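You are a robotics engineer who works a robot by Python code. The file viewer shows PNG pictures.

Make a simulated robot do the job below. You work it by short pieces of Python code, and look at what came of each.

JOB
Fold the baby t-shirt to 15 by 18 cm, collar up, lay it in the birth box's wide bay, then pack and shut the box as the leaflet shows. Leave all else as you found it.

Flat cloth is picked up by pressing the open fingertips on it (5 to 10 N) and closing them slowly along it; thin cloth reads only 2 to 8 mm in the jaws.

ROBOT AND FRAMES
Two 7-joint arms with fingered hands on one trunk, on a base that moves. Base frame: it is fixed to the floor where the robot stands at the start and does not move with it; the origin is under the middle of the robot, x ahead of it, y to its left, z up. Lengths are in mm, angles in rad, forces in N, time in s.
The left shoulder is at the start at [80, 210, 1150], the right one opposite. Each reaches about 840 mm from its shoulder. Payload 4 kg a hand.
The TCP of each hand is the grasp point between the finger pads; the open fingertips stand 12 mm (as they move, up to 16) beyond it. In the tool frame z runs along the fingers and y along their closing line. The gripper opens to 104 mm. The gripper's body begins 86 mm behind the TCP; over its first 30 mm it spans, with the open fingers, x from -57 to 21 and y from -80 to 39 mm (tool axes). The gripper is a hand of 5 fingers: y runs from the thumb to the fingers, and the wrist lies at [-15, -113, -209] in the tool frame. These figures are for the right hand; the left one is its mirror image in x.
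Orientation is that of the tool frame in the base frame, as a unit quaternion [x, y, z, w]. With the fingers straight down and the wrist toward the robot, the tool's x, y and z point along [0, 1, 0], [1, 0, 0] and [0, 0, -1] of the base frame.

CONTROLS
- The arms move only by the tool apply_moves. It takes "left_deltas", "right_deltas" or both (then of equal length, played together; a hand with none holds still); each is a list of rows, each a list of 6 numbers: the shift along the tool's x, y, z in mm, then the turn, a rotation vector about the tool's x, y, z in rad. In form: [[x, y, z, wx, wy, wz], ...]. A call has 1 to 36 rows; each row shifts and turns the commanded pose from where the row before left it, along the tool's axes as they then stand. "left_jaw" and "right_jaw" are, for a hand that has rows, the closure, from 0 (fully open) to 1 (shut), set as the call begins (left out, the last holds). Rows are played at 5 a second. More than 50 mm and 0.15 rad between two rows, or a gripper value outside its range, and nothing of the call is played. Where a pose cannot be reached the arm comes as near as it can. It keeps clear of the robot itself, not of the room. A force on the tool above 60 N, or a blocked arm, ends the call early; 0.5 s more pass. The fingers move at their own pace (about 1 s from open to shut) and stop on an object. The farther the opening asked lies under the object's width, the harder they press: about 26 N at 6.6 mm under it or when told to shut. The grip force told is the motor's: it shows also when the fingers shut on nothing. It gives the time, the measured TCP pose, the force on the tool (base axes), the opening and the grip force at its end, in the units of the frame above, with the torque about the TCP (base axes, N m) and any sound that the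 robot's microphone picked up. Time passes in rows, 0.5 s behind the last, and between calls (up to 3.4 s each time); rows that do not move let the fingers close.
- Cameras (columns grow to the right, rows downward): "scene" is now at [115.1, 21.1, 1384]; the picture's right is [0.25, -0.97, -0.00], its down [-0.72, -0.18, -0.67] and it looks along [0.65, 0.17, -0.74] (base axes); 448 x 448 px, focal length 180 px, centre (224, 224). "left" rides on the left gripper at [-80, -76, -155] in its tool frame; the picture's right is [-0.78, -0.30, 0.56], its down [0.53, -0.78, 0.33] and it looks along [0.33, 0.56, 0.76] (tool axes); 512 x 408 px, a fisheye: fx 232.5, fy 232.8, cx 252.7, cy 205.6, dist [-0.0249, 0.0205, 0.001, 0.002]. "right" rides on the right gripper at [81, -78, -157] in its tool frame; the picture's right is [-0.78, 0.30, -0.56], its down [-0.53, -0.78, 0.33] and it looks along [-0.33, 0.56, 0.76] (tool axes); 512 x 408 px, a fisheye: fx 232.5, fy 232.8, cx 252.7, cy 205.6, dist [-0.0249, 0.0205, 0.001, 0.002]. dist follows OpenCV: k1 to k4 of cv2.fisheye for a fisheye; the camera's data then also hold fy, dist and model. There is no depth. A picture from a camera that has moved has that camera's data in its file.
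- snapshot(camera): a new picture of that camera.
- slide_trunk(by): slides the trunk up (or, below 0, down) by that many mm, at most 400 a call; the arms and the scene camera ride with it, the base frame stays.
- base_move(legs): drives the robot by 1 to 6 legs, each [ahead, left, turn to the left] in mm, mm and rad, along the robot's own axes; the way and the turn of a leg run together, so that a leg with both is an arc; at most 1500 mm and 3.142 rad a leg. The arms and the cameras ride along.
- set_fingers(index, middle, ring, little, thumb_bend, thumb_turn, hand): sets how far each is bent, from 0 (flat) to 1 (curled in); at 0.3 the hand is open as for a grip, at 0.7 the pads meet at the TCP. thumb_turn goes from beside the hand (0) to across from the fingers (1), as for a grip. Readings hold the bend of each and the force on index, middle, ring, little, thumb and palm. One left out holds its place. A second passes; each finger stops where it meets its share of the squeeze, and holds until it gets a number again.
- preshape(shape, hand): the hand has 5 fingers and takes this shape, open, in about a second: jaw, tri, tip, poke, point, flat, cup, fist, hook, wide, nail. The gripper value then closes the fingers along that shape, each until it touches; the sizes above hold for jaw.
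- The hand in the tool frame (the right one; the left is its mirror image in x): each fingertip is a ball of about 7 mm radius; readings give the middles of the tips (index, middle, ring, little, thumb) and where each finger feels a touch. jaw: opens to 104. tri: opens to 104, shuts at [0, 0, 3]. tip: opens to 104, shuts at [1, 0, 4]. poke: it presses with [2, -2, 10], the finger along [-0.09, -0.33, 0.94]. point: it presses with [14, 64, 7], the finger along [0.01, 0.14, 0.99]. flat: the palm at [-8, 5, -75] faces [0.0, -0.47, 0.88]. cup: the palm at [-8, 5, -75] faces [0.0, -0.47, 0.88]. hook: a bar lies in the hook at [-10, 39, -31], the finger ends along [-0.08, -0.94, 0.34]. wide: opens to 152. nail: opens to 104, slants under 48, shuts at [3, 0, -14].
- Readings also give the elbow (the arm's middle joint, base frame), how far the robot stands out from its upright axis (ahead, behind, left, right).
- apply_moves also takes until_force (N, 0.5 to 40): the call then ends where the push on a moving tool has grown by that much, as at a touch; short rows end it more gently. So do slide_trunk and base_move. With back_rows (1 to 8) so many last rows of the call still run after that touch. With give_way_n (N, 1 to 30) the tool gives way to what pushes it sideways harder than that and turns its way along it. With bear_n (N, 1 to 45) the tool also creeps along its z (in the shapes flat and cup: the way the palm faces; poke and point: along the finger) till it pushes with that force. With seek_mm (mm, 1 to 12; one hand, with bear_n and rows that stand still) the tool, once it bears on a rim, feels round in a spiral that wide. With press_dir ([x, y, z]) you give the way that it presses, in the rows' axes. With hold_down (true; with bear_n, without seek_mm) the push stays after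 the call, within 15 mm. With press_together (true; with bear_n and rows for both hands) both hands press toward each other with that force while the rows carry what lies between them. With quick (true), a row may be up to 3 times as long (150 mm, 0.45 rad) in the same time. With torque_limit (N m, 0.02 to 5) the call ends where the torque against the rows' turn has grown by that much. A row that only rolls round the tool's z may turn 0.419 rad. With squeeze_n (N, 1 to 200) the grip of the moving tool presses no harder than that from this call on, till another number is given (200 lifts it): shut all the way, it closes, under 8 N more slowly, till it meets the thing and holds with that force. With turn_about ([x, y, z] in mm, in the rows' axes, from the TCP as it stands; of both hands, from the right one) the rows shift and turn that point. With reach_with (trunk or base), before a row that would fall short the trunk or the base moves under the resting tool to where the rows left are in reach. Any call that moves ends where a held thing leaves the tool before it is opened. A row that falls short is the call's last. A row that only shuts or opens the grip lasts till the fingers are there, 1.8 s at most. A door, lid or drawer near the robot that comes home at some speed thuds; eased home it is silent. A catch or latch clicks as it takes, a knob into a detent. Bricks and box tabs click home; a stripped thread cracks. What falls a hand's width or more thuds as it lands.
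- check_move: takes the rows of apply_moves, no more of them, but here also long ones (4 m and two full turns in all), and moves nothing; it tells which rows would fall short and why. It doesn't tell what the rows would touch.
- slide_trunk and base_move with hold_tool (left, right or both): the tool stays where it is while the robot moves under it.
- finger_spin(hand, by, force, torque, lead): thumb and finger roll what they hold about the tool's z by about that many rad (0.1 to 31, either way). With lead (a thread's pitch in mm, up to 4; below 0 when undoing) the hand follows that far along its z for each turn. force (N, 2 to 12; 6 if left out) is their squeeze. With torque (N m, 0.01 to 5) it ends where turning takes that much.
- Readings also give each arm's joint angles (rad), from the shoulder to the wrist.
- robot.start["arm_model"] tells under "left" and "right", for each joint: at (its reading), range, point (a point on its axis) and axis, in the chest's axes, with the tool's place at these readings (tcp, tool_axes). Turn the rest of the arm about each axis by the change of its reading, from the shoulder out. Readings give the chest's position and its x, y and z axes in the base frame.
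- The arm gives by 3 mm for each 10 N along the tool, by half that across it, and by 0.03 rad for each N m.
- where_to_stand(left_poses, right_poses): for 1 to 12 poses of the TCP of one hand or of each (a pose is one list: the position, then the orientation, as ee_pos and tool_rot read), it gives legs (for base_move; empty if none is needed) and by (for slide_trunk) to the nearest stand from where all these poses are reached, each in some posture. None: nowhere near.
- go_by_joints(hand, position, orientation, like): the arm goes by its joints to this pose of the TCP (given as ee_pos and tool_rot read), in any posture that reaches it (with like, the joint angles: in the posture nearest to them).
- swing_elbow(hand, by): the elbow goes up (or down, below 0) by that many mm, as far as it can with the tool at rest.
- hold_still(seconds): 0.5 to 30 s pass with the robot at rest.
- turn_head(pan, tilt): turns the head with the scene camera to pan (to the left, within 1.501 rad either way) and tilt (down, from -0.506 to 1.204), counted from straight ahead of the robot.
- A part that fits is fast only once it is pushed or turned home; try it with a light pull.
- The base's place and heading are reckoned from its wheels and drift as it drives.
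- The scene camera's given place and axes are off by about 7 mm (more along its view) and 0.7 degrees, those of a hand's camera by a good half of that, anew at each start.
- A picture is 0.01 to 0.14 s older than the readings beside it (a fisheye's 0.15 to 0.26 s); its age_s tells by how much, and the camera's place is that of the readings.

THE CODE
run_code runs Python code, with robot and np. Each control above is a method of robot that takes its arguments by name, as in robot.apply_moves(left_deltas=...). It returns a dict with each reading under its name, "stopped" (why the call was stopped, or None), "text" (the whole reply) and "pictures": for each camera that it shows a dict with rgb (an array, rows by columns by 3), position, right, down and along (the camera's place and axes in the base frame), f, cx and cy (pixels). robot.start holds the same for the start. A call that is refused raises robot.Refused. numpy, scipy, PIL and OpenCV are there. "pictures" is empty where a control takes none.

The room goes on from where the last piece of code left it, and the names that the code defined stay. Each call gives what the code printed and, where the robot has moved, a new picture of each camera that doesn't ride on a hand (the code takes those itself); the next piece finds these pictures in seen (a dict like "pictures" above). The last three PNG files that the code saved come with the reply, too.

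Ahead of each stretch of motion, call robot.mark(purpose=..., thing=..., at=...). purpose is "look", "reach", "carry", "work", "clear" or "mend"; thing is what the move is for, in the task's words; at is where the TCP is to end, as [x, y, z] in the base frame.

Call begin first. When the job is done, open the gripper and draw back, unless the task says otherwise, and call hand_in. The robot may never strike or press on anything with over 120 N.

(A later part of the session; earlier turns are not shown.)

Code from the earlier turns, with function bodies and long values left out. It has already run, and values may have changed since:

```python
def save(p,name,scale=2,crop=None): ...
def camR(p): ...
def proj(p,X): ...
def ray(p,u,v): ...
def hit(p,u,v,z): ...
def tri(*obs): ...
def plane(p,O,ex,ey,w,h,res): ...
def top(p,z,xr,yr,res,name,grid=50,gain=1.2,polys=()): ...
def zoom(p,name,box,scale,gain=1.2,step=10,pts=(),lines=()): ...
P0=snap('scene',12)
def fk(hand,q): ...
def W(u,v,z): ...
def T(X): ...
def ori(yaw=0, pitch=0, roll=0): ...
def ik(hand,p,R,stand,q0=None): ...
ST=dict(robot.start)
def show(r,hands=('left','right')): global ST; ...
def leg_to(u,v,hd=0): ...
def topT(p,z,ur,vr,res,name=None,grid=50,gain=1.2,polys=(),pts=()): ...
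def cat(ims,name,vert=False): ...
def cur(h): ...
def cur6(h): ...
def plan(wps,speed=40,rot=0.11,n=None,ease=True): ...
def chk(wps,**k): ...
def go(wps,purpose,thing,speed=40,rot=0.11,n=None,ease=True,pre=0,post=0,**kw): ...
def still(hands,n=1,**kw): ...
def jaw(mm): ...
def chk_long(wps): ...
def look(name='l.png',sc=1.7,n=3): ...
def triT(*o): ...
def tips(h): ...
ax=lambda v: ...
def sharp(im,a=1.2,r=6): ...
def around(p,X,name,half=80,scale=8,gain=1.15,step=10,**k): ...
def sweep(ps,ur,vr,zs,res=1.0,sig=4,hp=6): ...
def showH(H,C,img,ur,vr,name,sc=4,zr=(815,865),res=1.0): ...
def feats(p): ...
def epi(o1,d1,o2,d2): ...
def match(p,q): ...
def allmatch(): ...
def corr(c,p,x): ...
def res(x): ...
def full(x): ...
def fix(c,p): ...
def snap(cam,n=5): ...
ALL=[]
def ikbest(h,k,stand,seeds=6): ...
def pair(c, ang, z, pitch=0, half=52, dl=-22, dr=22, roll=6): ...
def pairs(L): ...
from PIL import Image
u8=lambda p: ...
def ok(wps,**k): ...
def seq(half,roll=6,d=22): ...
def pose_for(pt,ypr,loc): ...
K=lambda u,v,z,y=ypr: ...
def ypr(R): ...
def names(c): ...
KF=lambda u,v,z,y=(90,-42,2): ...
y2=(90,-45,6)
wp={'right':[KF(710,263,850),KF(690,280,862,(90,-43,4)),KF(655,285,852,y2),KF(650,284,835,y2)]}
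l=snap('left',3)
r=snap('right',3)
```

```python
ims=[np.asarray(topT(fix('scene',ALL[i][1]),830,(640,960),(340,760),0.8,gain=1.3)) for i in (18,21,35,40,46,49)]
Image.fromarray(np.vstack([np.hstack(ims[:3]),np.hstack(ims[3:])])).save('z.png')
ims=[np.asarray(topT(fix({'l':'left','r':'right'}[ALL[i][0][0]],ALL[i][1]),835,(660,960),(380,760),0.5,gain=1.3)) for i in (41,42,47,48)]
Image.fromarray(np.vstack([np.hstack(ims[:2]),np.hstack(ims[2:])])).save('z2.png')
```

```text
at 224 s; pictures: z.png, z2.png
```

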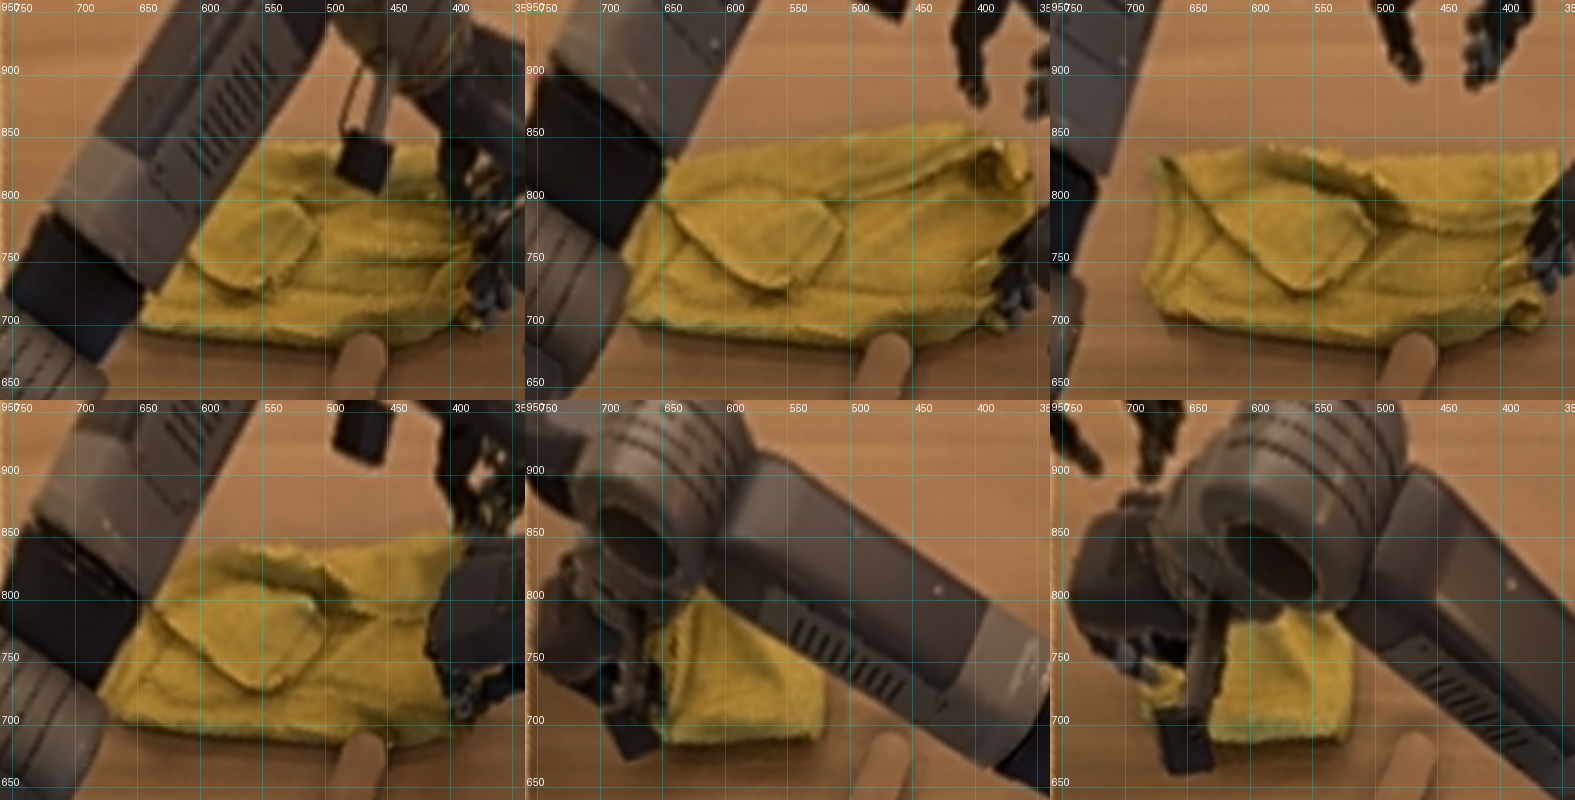

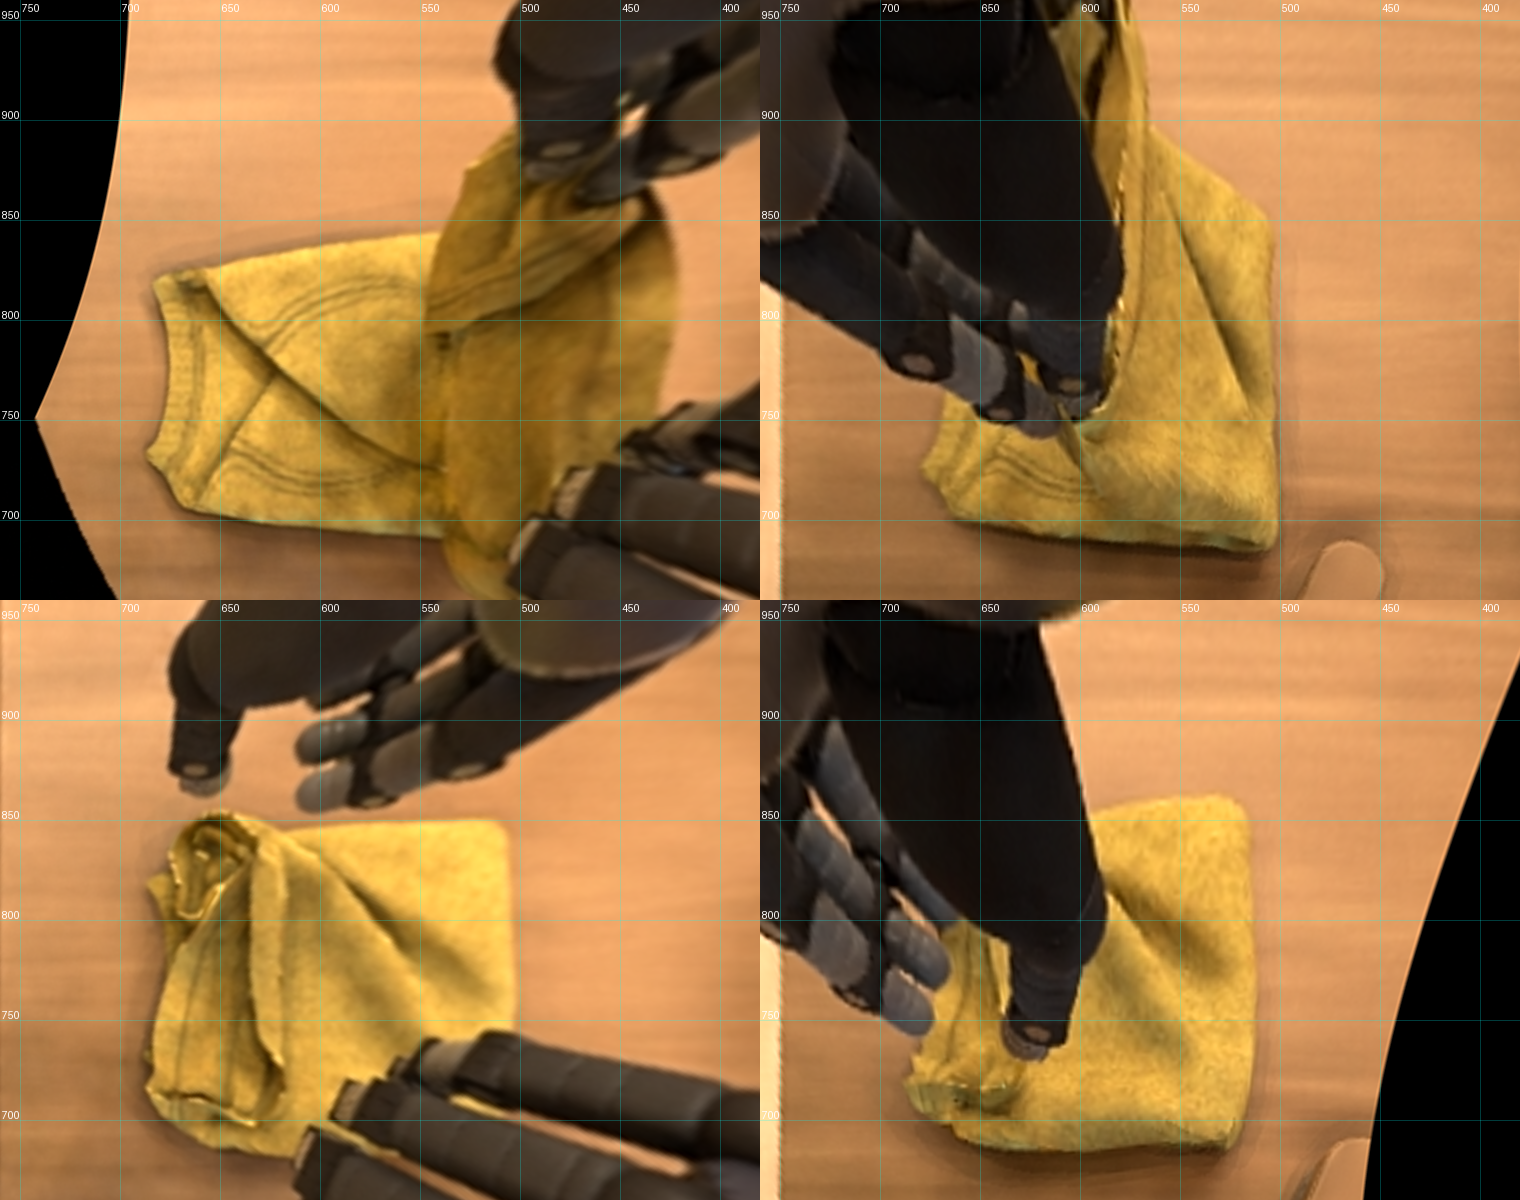

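```python
y3=(90,-24,0)
wp={'right':[KF(651,284,868,(90,-43,5)),KF(670,255,878,(90,-32,2)),KF(682,233,862,y3),KF(682,232,852,y3)]}
if ok(wp,speed=16):
    go(wp,'mend','baby t-shirt',speed=16)
    go({'right':[KF(682,232,830,y3)]},'mend','baby t-shirt',speed=6,until_force=2.5)
print(tips('right'))
l=snap('left',3); r=snap('right',3)
cat([around(l,(710,200,840),None,half=90,scale=4.4),around(r,(710,200,840),None,half=130,scale=3)],'z2.png')
```

```text
10 rows: ok
t 226.8 stopped: None base [219.5, 517.3, 0.189] chest z 1198.9
  right uvz [672.1 131.4 875.3] F [0.8, -0.8, 0.6] gap 0.2 grip 0.0 ff [0.0, 0.1, 0.1, 0.0, 0.0, 0.0] elb [ 414.  -16. 1088.]
  # right joints allow a turn about the tool's z of: [3.316, -2.618]
    right ypr [ 90.2 -24.    0.2] q [ 1.43  1.21 -1.61  1.8   1.42 -1.54 -1.19]
t 228.3 stopped: stopped in row 5 (right hand): the force on the tool changed by as much as was asked; the commanded pose now lies on the row's line, as far along as the tool got base [219.5, 517.3, 0.189] chest z 1199.8
  right uvz [669.5 127.2 864.4] F [-0.1, 1.2, 1.7] gap 0.2 grip 0.1 ff [0.0, 0.1, 0.1, 0.0, 0.0, 0.0] elb [ 407.  -14. 1092.]
  # right joints allow a turn about the tool's z of: [3.316, -2.618]
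  # stopped in row 5 (right hand): the force on the tool changed by as much as was asked; the commanded pose now lies on the row's line, as far along as the tool got
    right ypr [ 89.9 -23.4  -0. ] q [ 1.45  1.19 -1.64  1.78  1.4  -1.5  -1.22]
[[657.489 226.201 848.696]
 [680.604 234.014 840.639]
 [702.69  225.807 847.683]
 [725.059 212.483 867.835]
 [629.43  197.978 884.865]]
at 228 s; pictures: scene, z2.png
```

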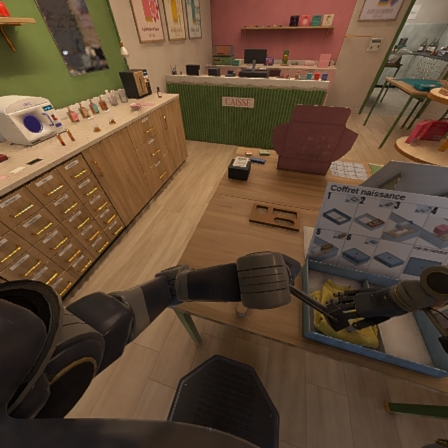

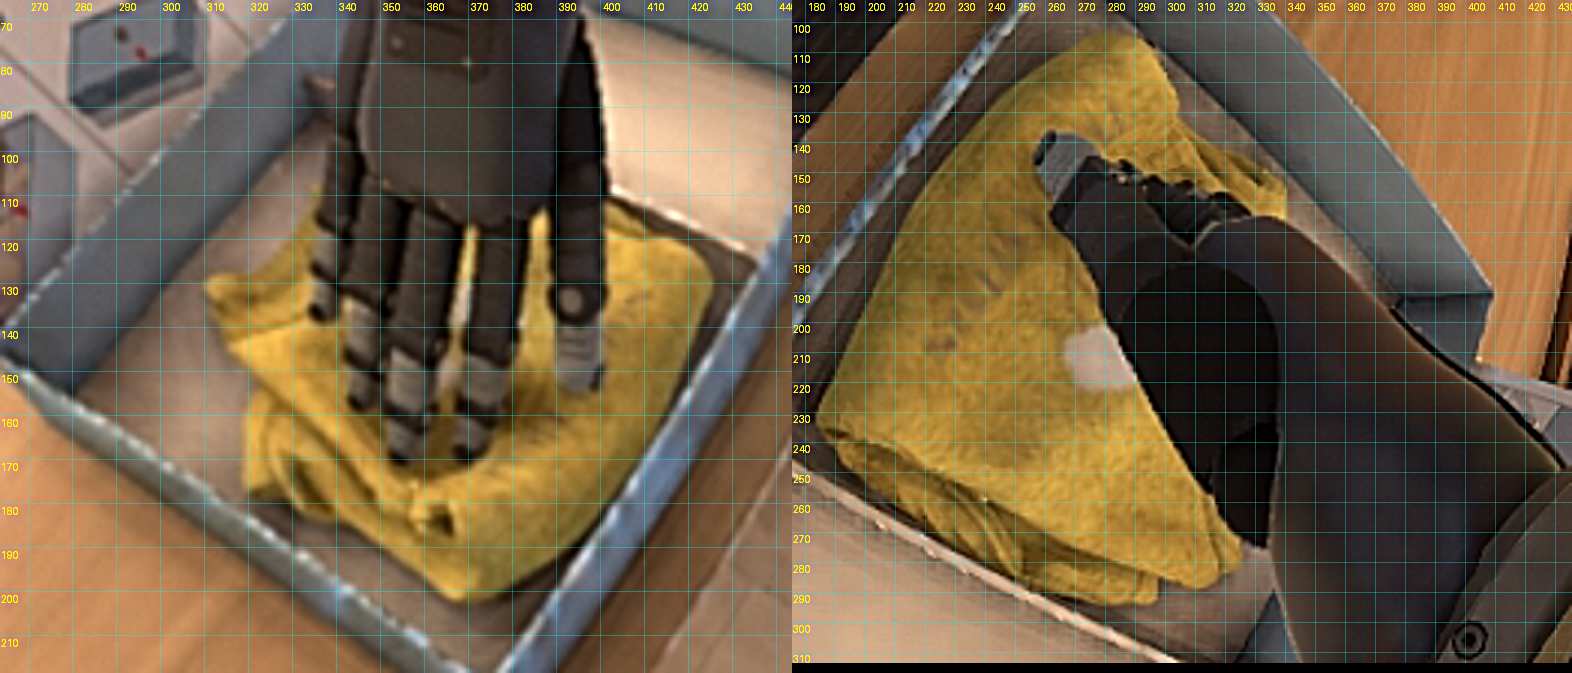

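```python
c=cur6('right')
go({'right':[[c[0],c[1]+38,c[2]-0.5,90,-24,0]]},'mend','baby t-shirt',speed=6,post=1,bear_n=2.5,press_dir=(cur('right')[1].T@np.array([0,0,-1.])).tolist())
print(tips('right'),ST['right_bend'])
l=snap('left',3); r=snap('right',3)
cat([around(l,(710,220,840),None,half=90,scale=4.4),around(r,(710,220,840),None,half=130,scale=3)],'z2.png')
cat([topT(p_,835,(580,850),(60,320),0.4,gain=1.3) for p_ in (l,r)],'z.png')
```

```text
t 230.3 stopped: None base [219.5, 517.3, 0.189] chest z 1199.8
  right uvz [669.2 165.1 863.1] F [0.4, -2.4, 3.2] gap 0.2 grip 0.1 ff [0.1, 0.0, 0.0, 0.0, 0.0, 0.0] elb [ 425.   -7. 1083.]
  # right joints allow a turn about the tool's z of: [2.793, -2.618]
    right ypr [ 90.  -24.2   0.2] q [ 1.38  1.16 -1.65  1.84  1.36 -1.5  -1.08]
[[657.267 263.173 846.349]
 [679.856 269.896 837.665]
 [702.364 263.478 844.868]
 [724.795 250.436 865.136]
 [629.216 236.208 882.68 ]] [0.0, 0.0, 0.0, 0.0, 0.7, 0.0]
at 230 s; pictures: scene, z2.png, z.png
```

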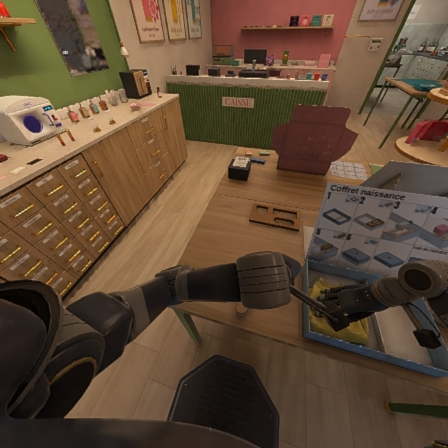

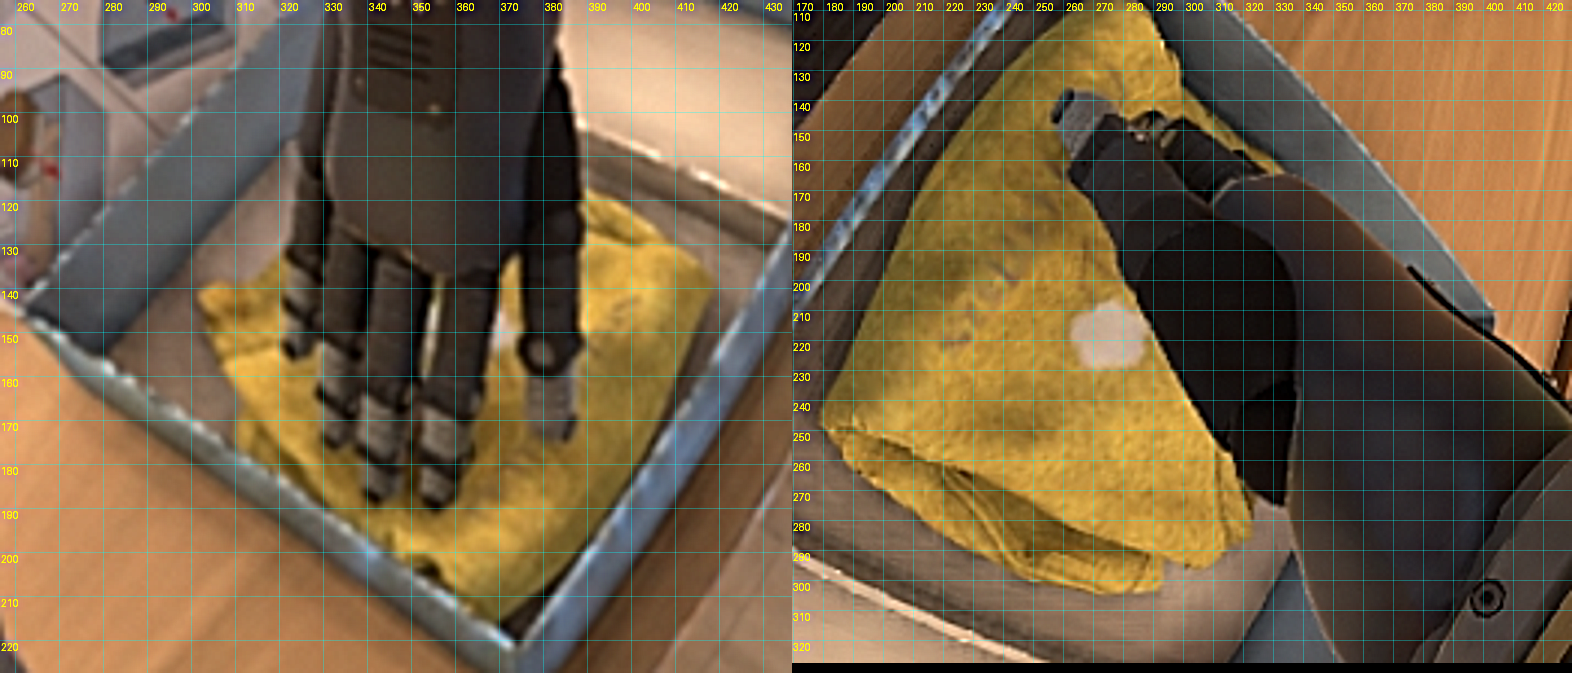

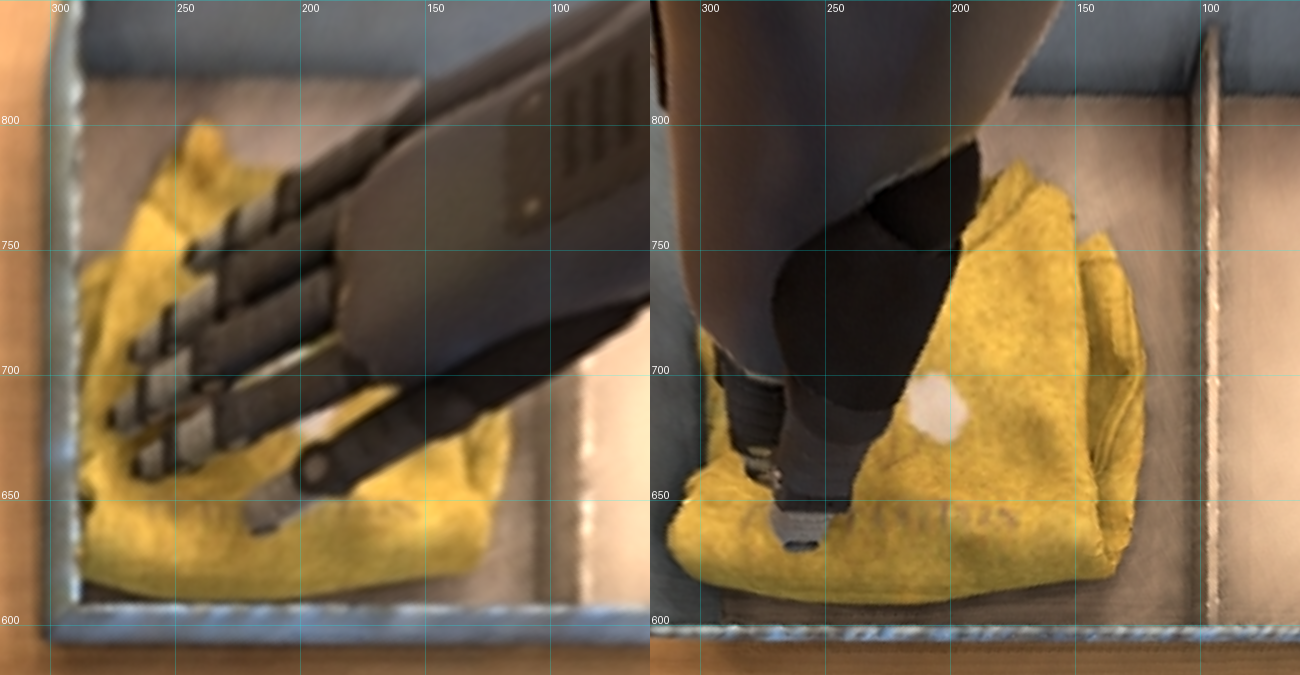

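```python
wp={'right':[KF(680,266,858,y3),KF(683,245,885,y3),KF(686,225,890,y3)]}
go(wp,'mend','baby t-shirt',speed=14,post=1)
l=snap('left',3); r=snap('right',3)
cat([around(l,(710,220,840),None,half=90,scale=4.4),around(r,(710,220,840),None,half=130,scale=3)],'z2.png')
cat([topT(p_,835,(580,850),(60,320),0.4,gain=1.3) for p_ in (l,r)],'z.png')
```

```text
t 232.0 stopped: None base [219.5, 517.3, 0.189] chest z 1199.8
  right uvz [673.1 121.4 914.8] F [-0.1, 0.4, 0.7] gap 0.2 grip 0.0 ff [0.0, 0.1, 0.0, 0.0, 0.0, 0.0] elb [ 419.  -17. 1109.]
  # right joints allow a turn about the tool's z of: [2.967, -2.618]
    right ypr [ 90.  -24.3   0. ] q [ 1.42  1.26 -1.5   1.81  1.49 -1.62 -1.18]
at 232 s; pictures: scene, z2.png, z.png
```

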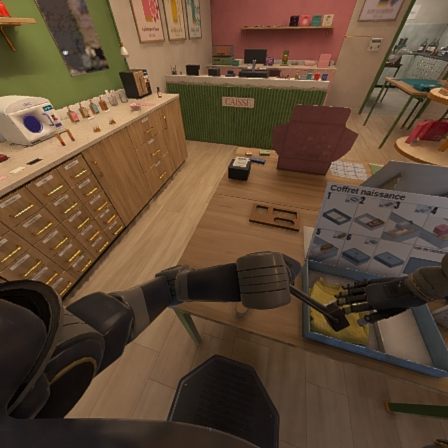

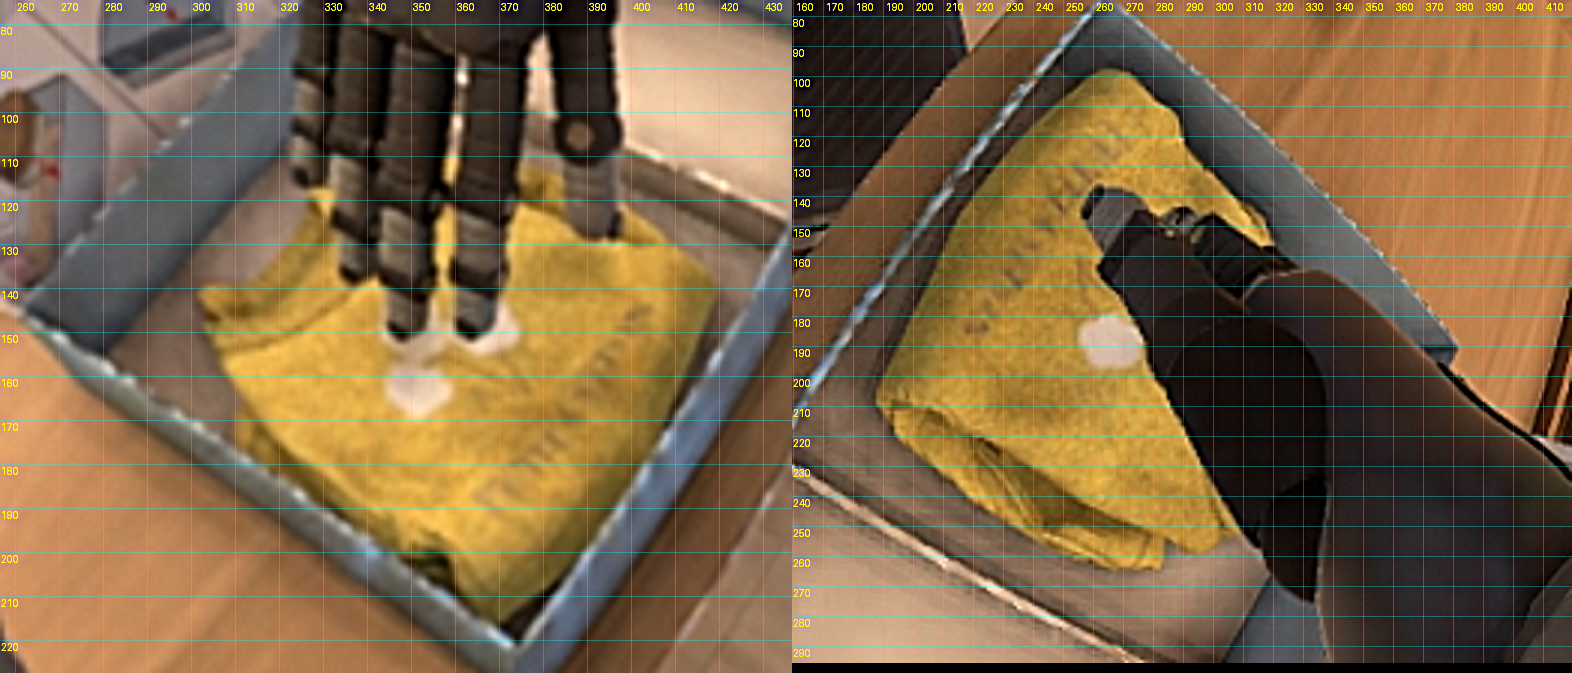

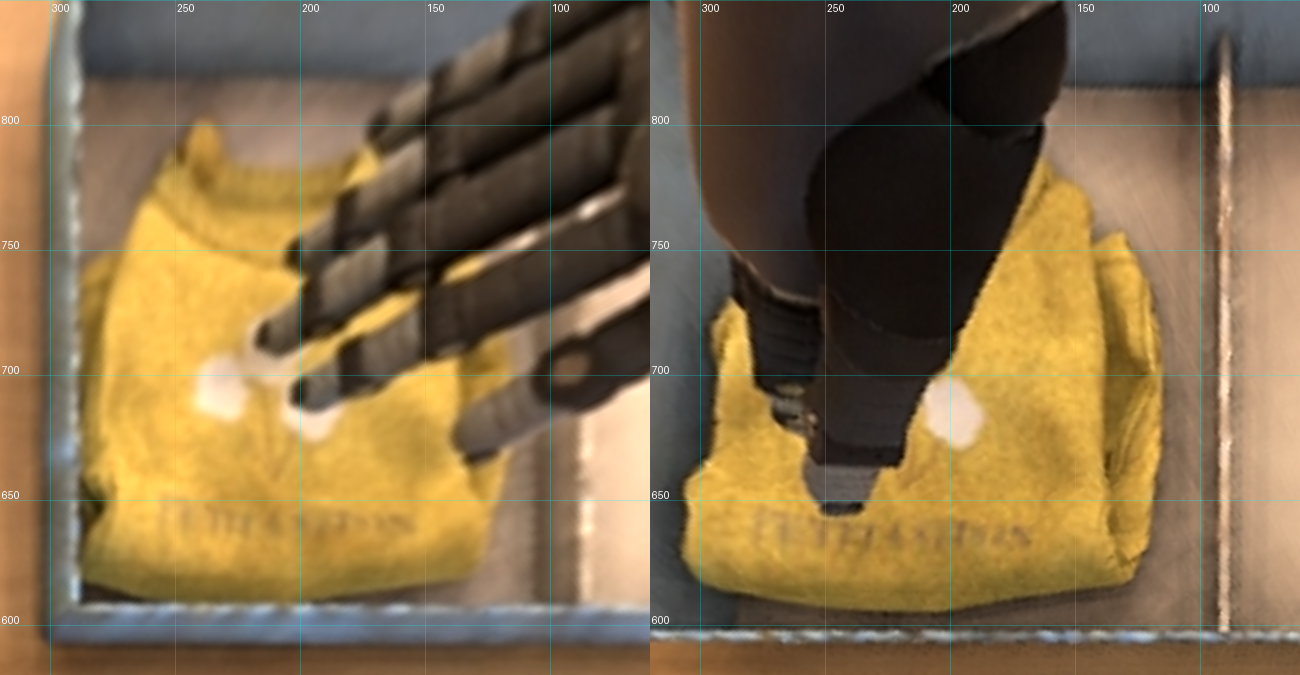

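```python
wp={'right':[KF(672,232,868,y3),KF(668,234,855,y3)]}
go(wp,'mend','baby t-shirt',speed=14)
go({'right':[KF(668,234,830,y3)]},'mend','baby t-shirt',speed=6,until_force=2.5)
c=cur6('right')
go({'right':[[c[0],c[1]+24,c[2]-1,90,-24,0]]},'mend','baby t-shirt',speed=5,pre=1,post=1,bear_n=3,press_dir=(cur('right')[1].T@np.array([0,0,-1.])).tolist())
print(tips('right'),ST['right_bend'])
l=snap('left',3); r=snap('right',3)
cat([around(l,(710,220,840),None,half=90,scale=4.4),around(r,(710,220,840),None,half=130,scale=3)],'z2.png')
cat([topT(p_,835,(580,850),(60,320),0.4,gain=1.3) for p_ in (l,r)],'z.png')
```

```text
t 233.4 stopped: None base [219.5, 517.3, 0.189] chest z 1199.4
  right uvz [657.7 133.1 884.2] F [-0.4, -0.8, -0.6] gap 0.2 grip 0.0 ff [0.1, 0.0, 0.0, 0.0, 0.1, 0.1] elb [ 399.  -16. 1092.]
  # right joints allow a turn about the tool's z of: [3.491, -2.793]
    right ypr [ 90.3 -24.1  -0.1] q [ 1.47  1.2  -1.6   1.86  1.41 -1.56 -1.18]
t 235.2 stopped: stopped in row 7 (right hand): the force on the tool changed by as much as was asked; the commanded pose now lies on the row's line, as far along as the tool got base [219.5, 517.3, 0.189] chest z 1199.3
  right uvz [658.  131.8 862.6] F [-0.4, -0.3, 1.9] gap 0.2 grip 0.0 ff [0.1, 0.0, 0.0, 0.0, 0.0, 0.1] elb [ 398.  -11. 1082.]
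  # right joints allow a turn about the tool's z of: [3.491, -2.793]
  # stopped in row 7 (right hand): the force on the tool changed by as much as was asked; the commanded pose now lies on the row's line, as far along as the tool got
    right ypr [ 89.9 -23.5  -0. ] q [ 1.49  1.16 -1.64  1.83  1.38 -1.52 -1.21]
t 237.5 stopped: None base [219.5, 517.4, 0.189] chest z 1199.3
  right uvz [657.8 154.7 862.7] F [0.1, -0.8, 1.0] gap 0.2 grip 0.0 ff [0.0, 0.0, 0.1, 0.0, 0.0, 0.1] elb [ 408.   -8. 1078.]
  # right joints allow a turn about the tool's z of: [2.967, -2.618]
    right ypr [ 89.9 -24.1   0.1] q [ 1.44  1.15 -1.65  1.87  1.35 -1.52 -1.12]
[[646.283 252.544 845.937]
 [668.8   261.54  838.99 ]
 [691.183 253.072 844.675]
 [713.576 239.948 864.932]
 [617.96  225.87  882.392]] [0.0, 0.0, 0.0, 0.0, 0.7, 0.0]
at 238 s; pictures: scene, z2.png, z.png
```

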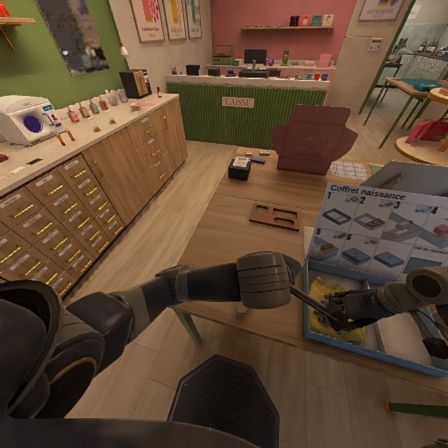

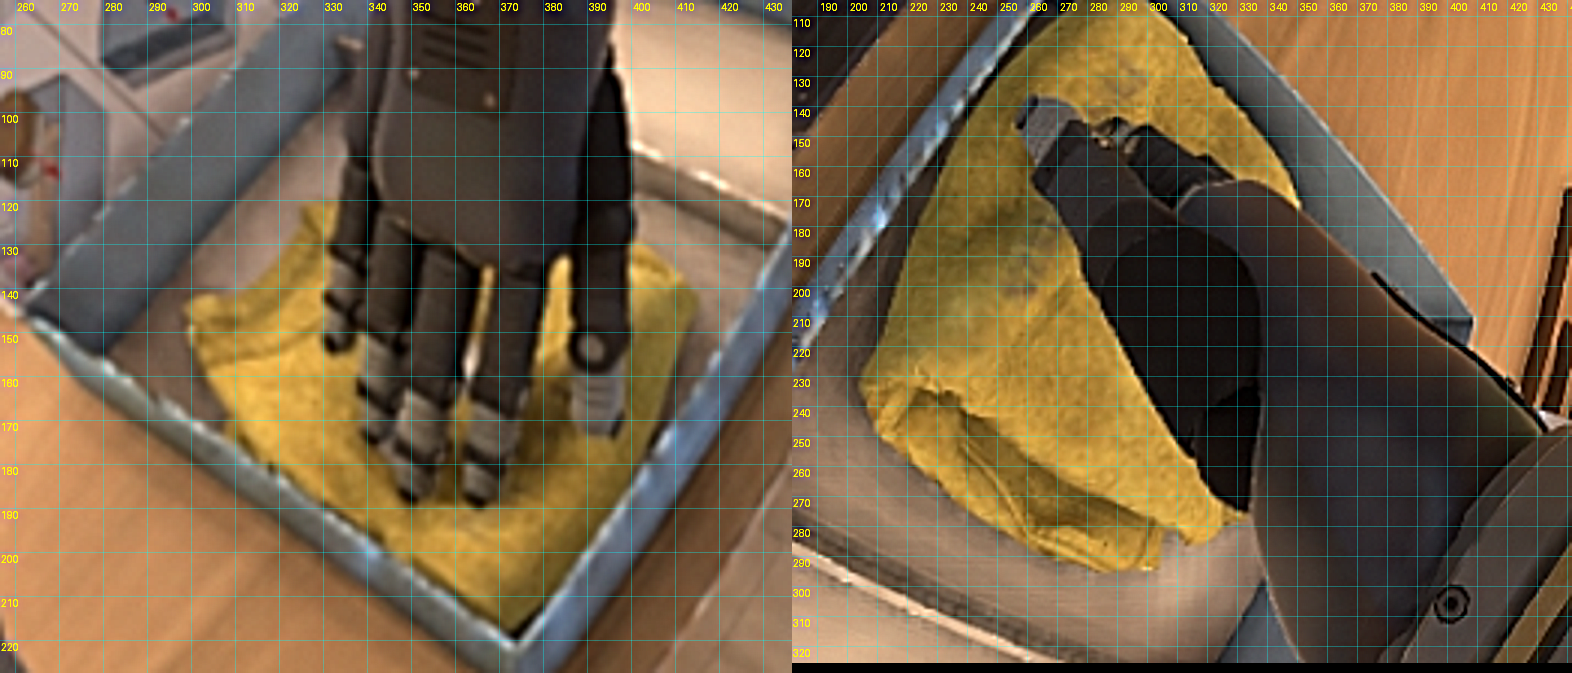

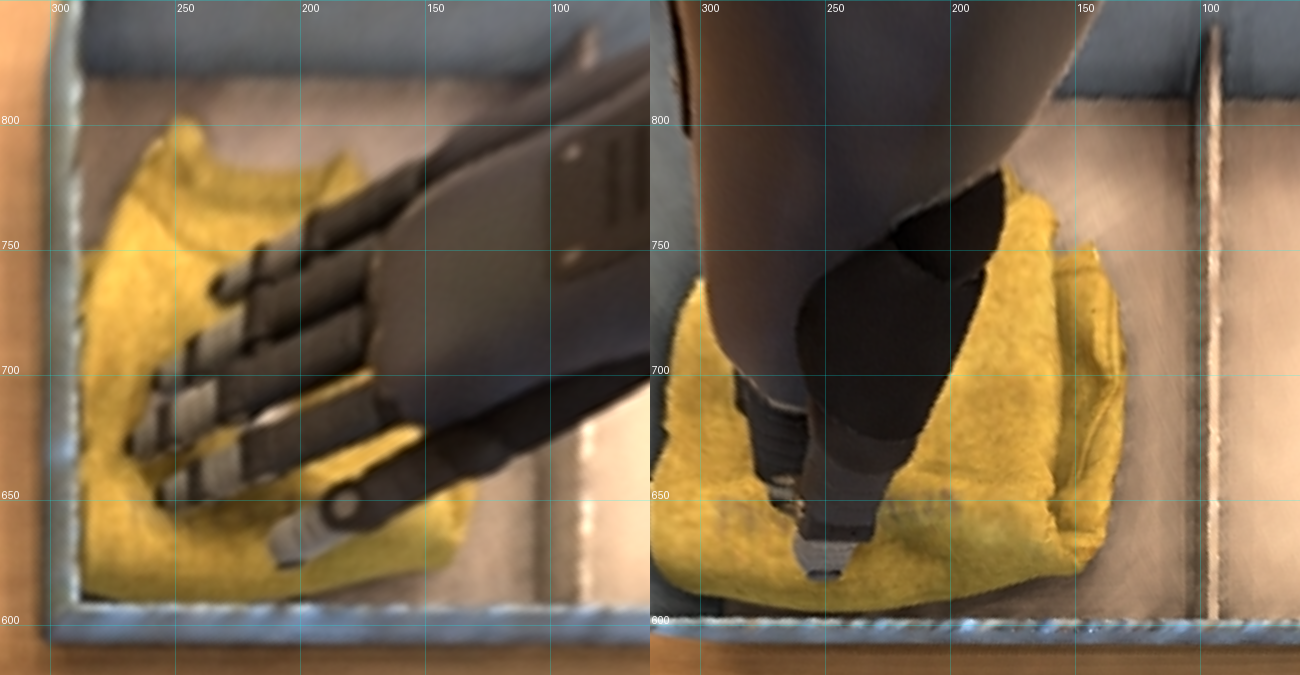

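```python
wp={'right':[KF(669,259,860,y3),KF(672,235,892,y3),KF(690,120,930,(80,-15,0))]}
if ok(wp,speed=25): go(wp,'clear','baby t-shirt',speed=25,post=1)
s=snap('scene',5);l=snap('left',5); r=snap('right',5)
cat([around(l,(710,220,840),None,half=90,scale=4.4),around(r,(710,220,840),None,half=100,scale=4)],'z2.png')
cat([topT(p_,835,(580,850),(60,320),0.45,gain=1.3) for p_ in (s,l,r)],'z.png')
```

```text
9 rows: ok
t 240.0 stopped: None base [219.5, 517.3, 0.189] chest z 1199.7
  right uvz [661.4  19.1 939.9] F [-0.2, 0.8, 0.2] gap 0.2 grip 0.0 ff [0.0, 0.1, 0.1, 0.1, 0.1, 0.0] elb [ 370.  -22. 1111.]
  # right joints allow a turn about the tool's z of: [2.967, -2.094]
    right ypr [ 80.  -14.9  -0.3] q [ 1.59  1.29 -1.36  1.52  1.66 -1.71 -1.45]
at 240 s; pictures: scene, z2.png, z.png
```

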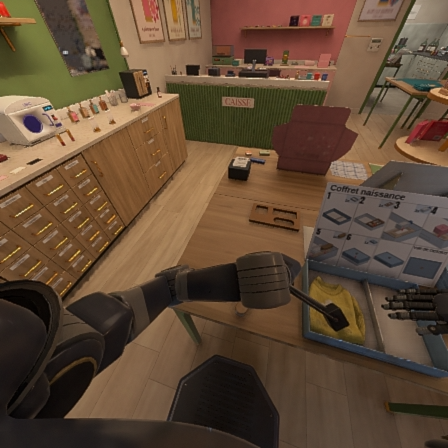

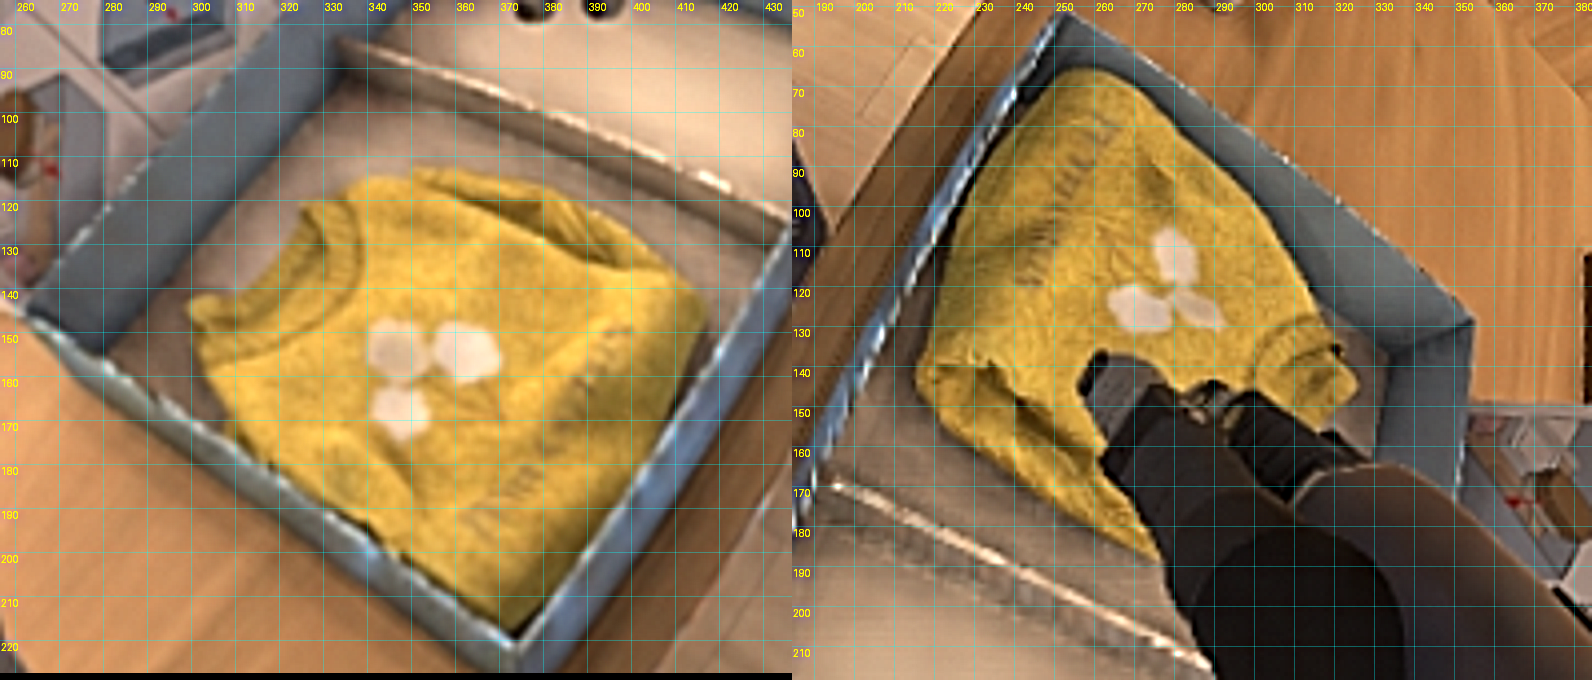

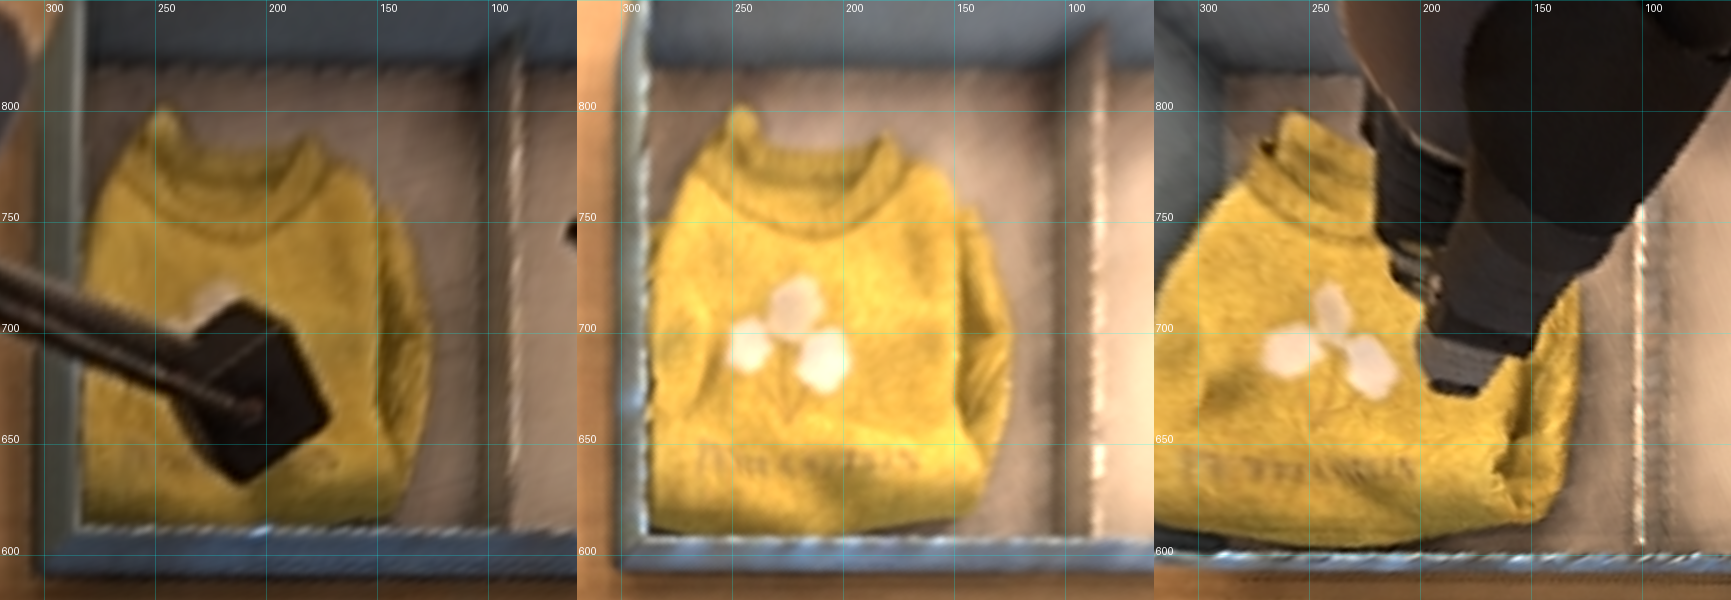

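```python
y4=(90,-28,0)
wp={'right':[KF(688,128,880,(88,-25,0)),KF(688,133,848,y4)]}
if ok(wp,speed=22):
    go(wp,'work','baby t-shirt',speed=22)
    go({'right':[KF(688,133,826,y4)]},'work','baby t-shirt',speed=5,until_force=2)
print(tips('right'))
l=snap('left',3); r=snap('right',3)
cat([around(l,(690,150,840),None,half=50,scale=8),around(r,(690,150,840),None,half=100,scale=4)],'z2.png')
```

```text
5 rows: ok
t 241.3 stopped: None base [219.5, 517.3, 0.189] chest z 1199.1
  right uvz [677.4  30.9 882.9] F [-0.1, 0.1, 0.0] gap 0.2 grip 0.1 ff [0.0, 0.0, 0.0, 0.1, 0.1, 0.1] elb [ 393.  -21. 1106.]
  # right joints allow a turn about the tool's z of: [0.873, -2.443]
    right ypr [ 90.1 -28.1  -0.1] q [ 1.5   1.25 -1.54  1.6   1.4  -1.59 -1.46]
t 243.2 stopped: stopped in row 7 (right hand): the force on the tool changed by as much as was asked; the commanded pose now lies on the row's line, as far along as the tool got base [219.5, 517.3, 0.189] chest z 1199.1
  right uvz [677.1  32.1 862.7] F [0.9, -0.9, 2.6] gap 0.2 grip 0.1 ff [0.0, 0.0, 0.0, 0.0, 0.1, 0.0] elb [ 392.  -14. 1096.]
  # right joints allow a turn about the tool's z of: [0.873, -2.443]
  # stopped in row 7 (right hand): the force on the tool changed by as much as was asked; the commanded pose now lies on the row's line, as far along as the tool got
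    right ypr [ 89.8 -27.5  -0.2] q [ 1.51  1.21 -1.57  1.59  1.37 -1.56 -1.48]
[[665.509 128.7   840.066]
 [688.643 134.728 830.546]
 [710.413 129.252 838.972]
 [732.74  117.413 860.076]
 [637.074 104.19  877.926]]
at 243 s; pictures: scene, z2.png
```

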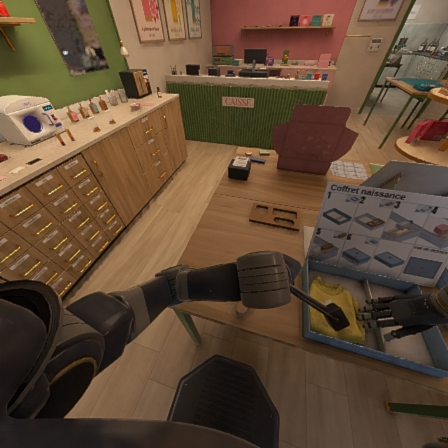

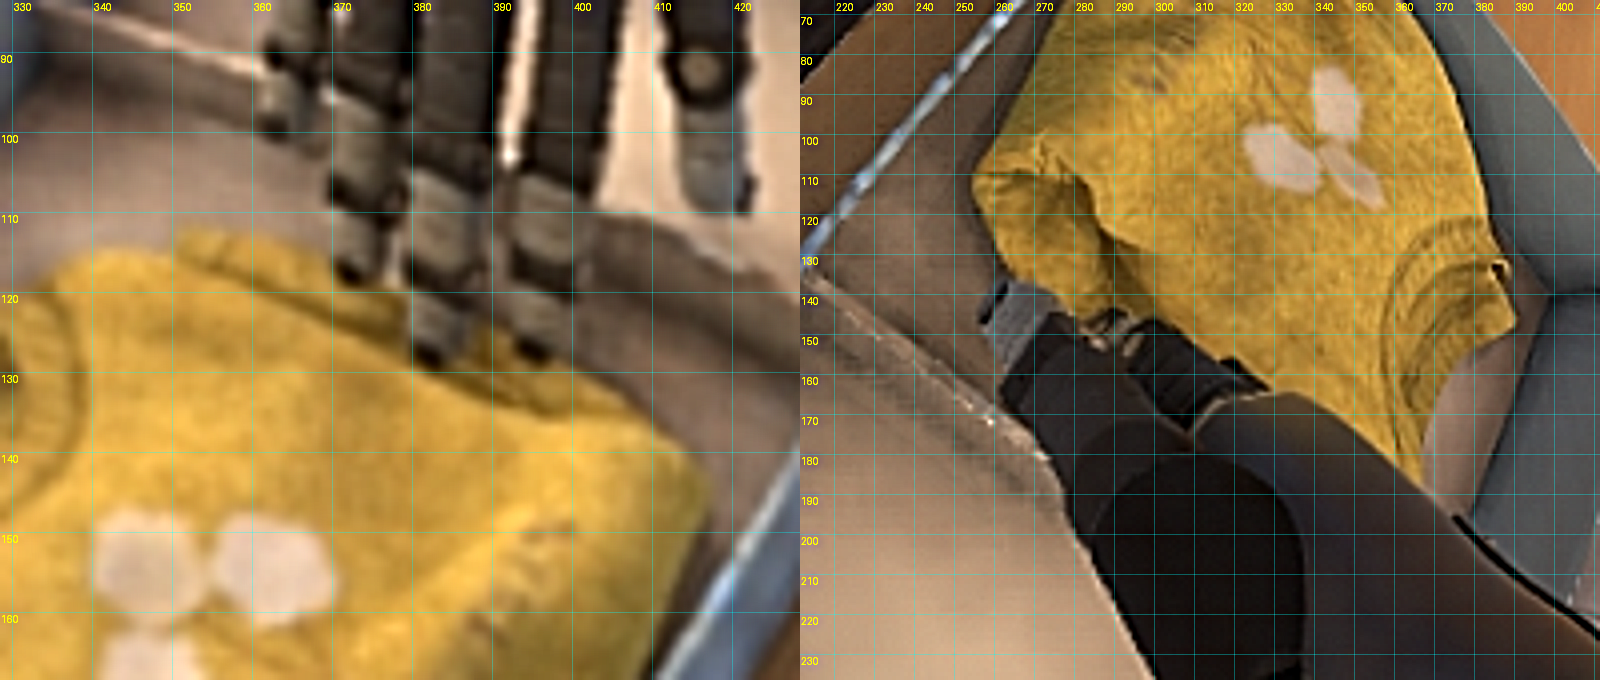

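```python
c=cur6('right')
go({'right':[[c[0],c[1]+6,c[2]+1.2,90,-28,0],[c[0],c[1]+33,c[2]+1.5,90,-28,0]]},'work','baby t-shirt',speed=6,post=2)
print(tips('right'))
l=snap('left',3); r=snap('right',3)
cat([around(l,(710,220,840),None,half=90,scale=4.4),around(r,(700,190,840),None,half=110,scale=3.6)],'z2.png')
```

```text
t 245.7 stopped: None base [219.5, 517.3, 0.189] chest z 1199.1
  right uvz [674.2  66.8 865.9] F [0.7, 0.2, 2.2] gap 0.2 grip 0.0 ff [0.0, 0.1, 0.1, 0.0, 0.1, 0.1] elb [ 399.  -16. 1089.]
  # right joints allow a turn about the tool's z of: [3.316, -2.618]
    right ypr [ 90.2 -28.1   0.5] q [ 1.48  1.19 -1.58  1.67  1.35 -1.58 -1.36]
[[662.388 163.214 842.457]
 [685.207 167.288 831.913]
 [707.277 163.739 840.86 ]
 [729.834 152.097 861.83 ]
 [634.368 139.085 880.867]]
at 246 s; pictures: scene, z2.png
```

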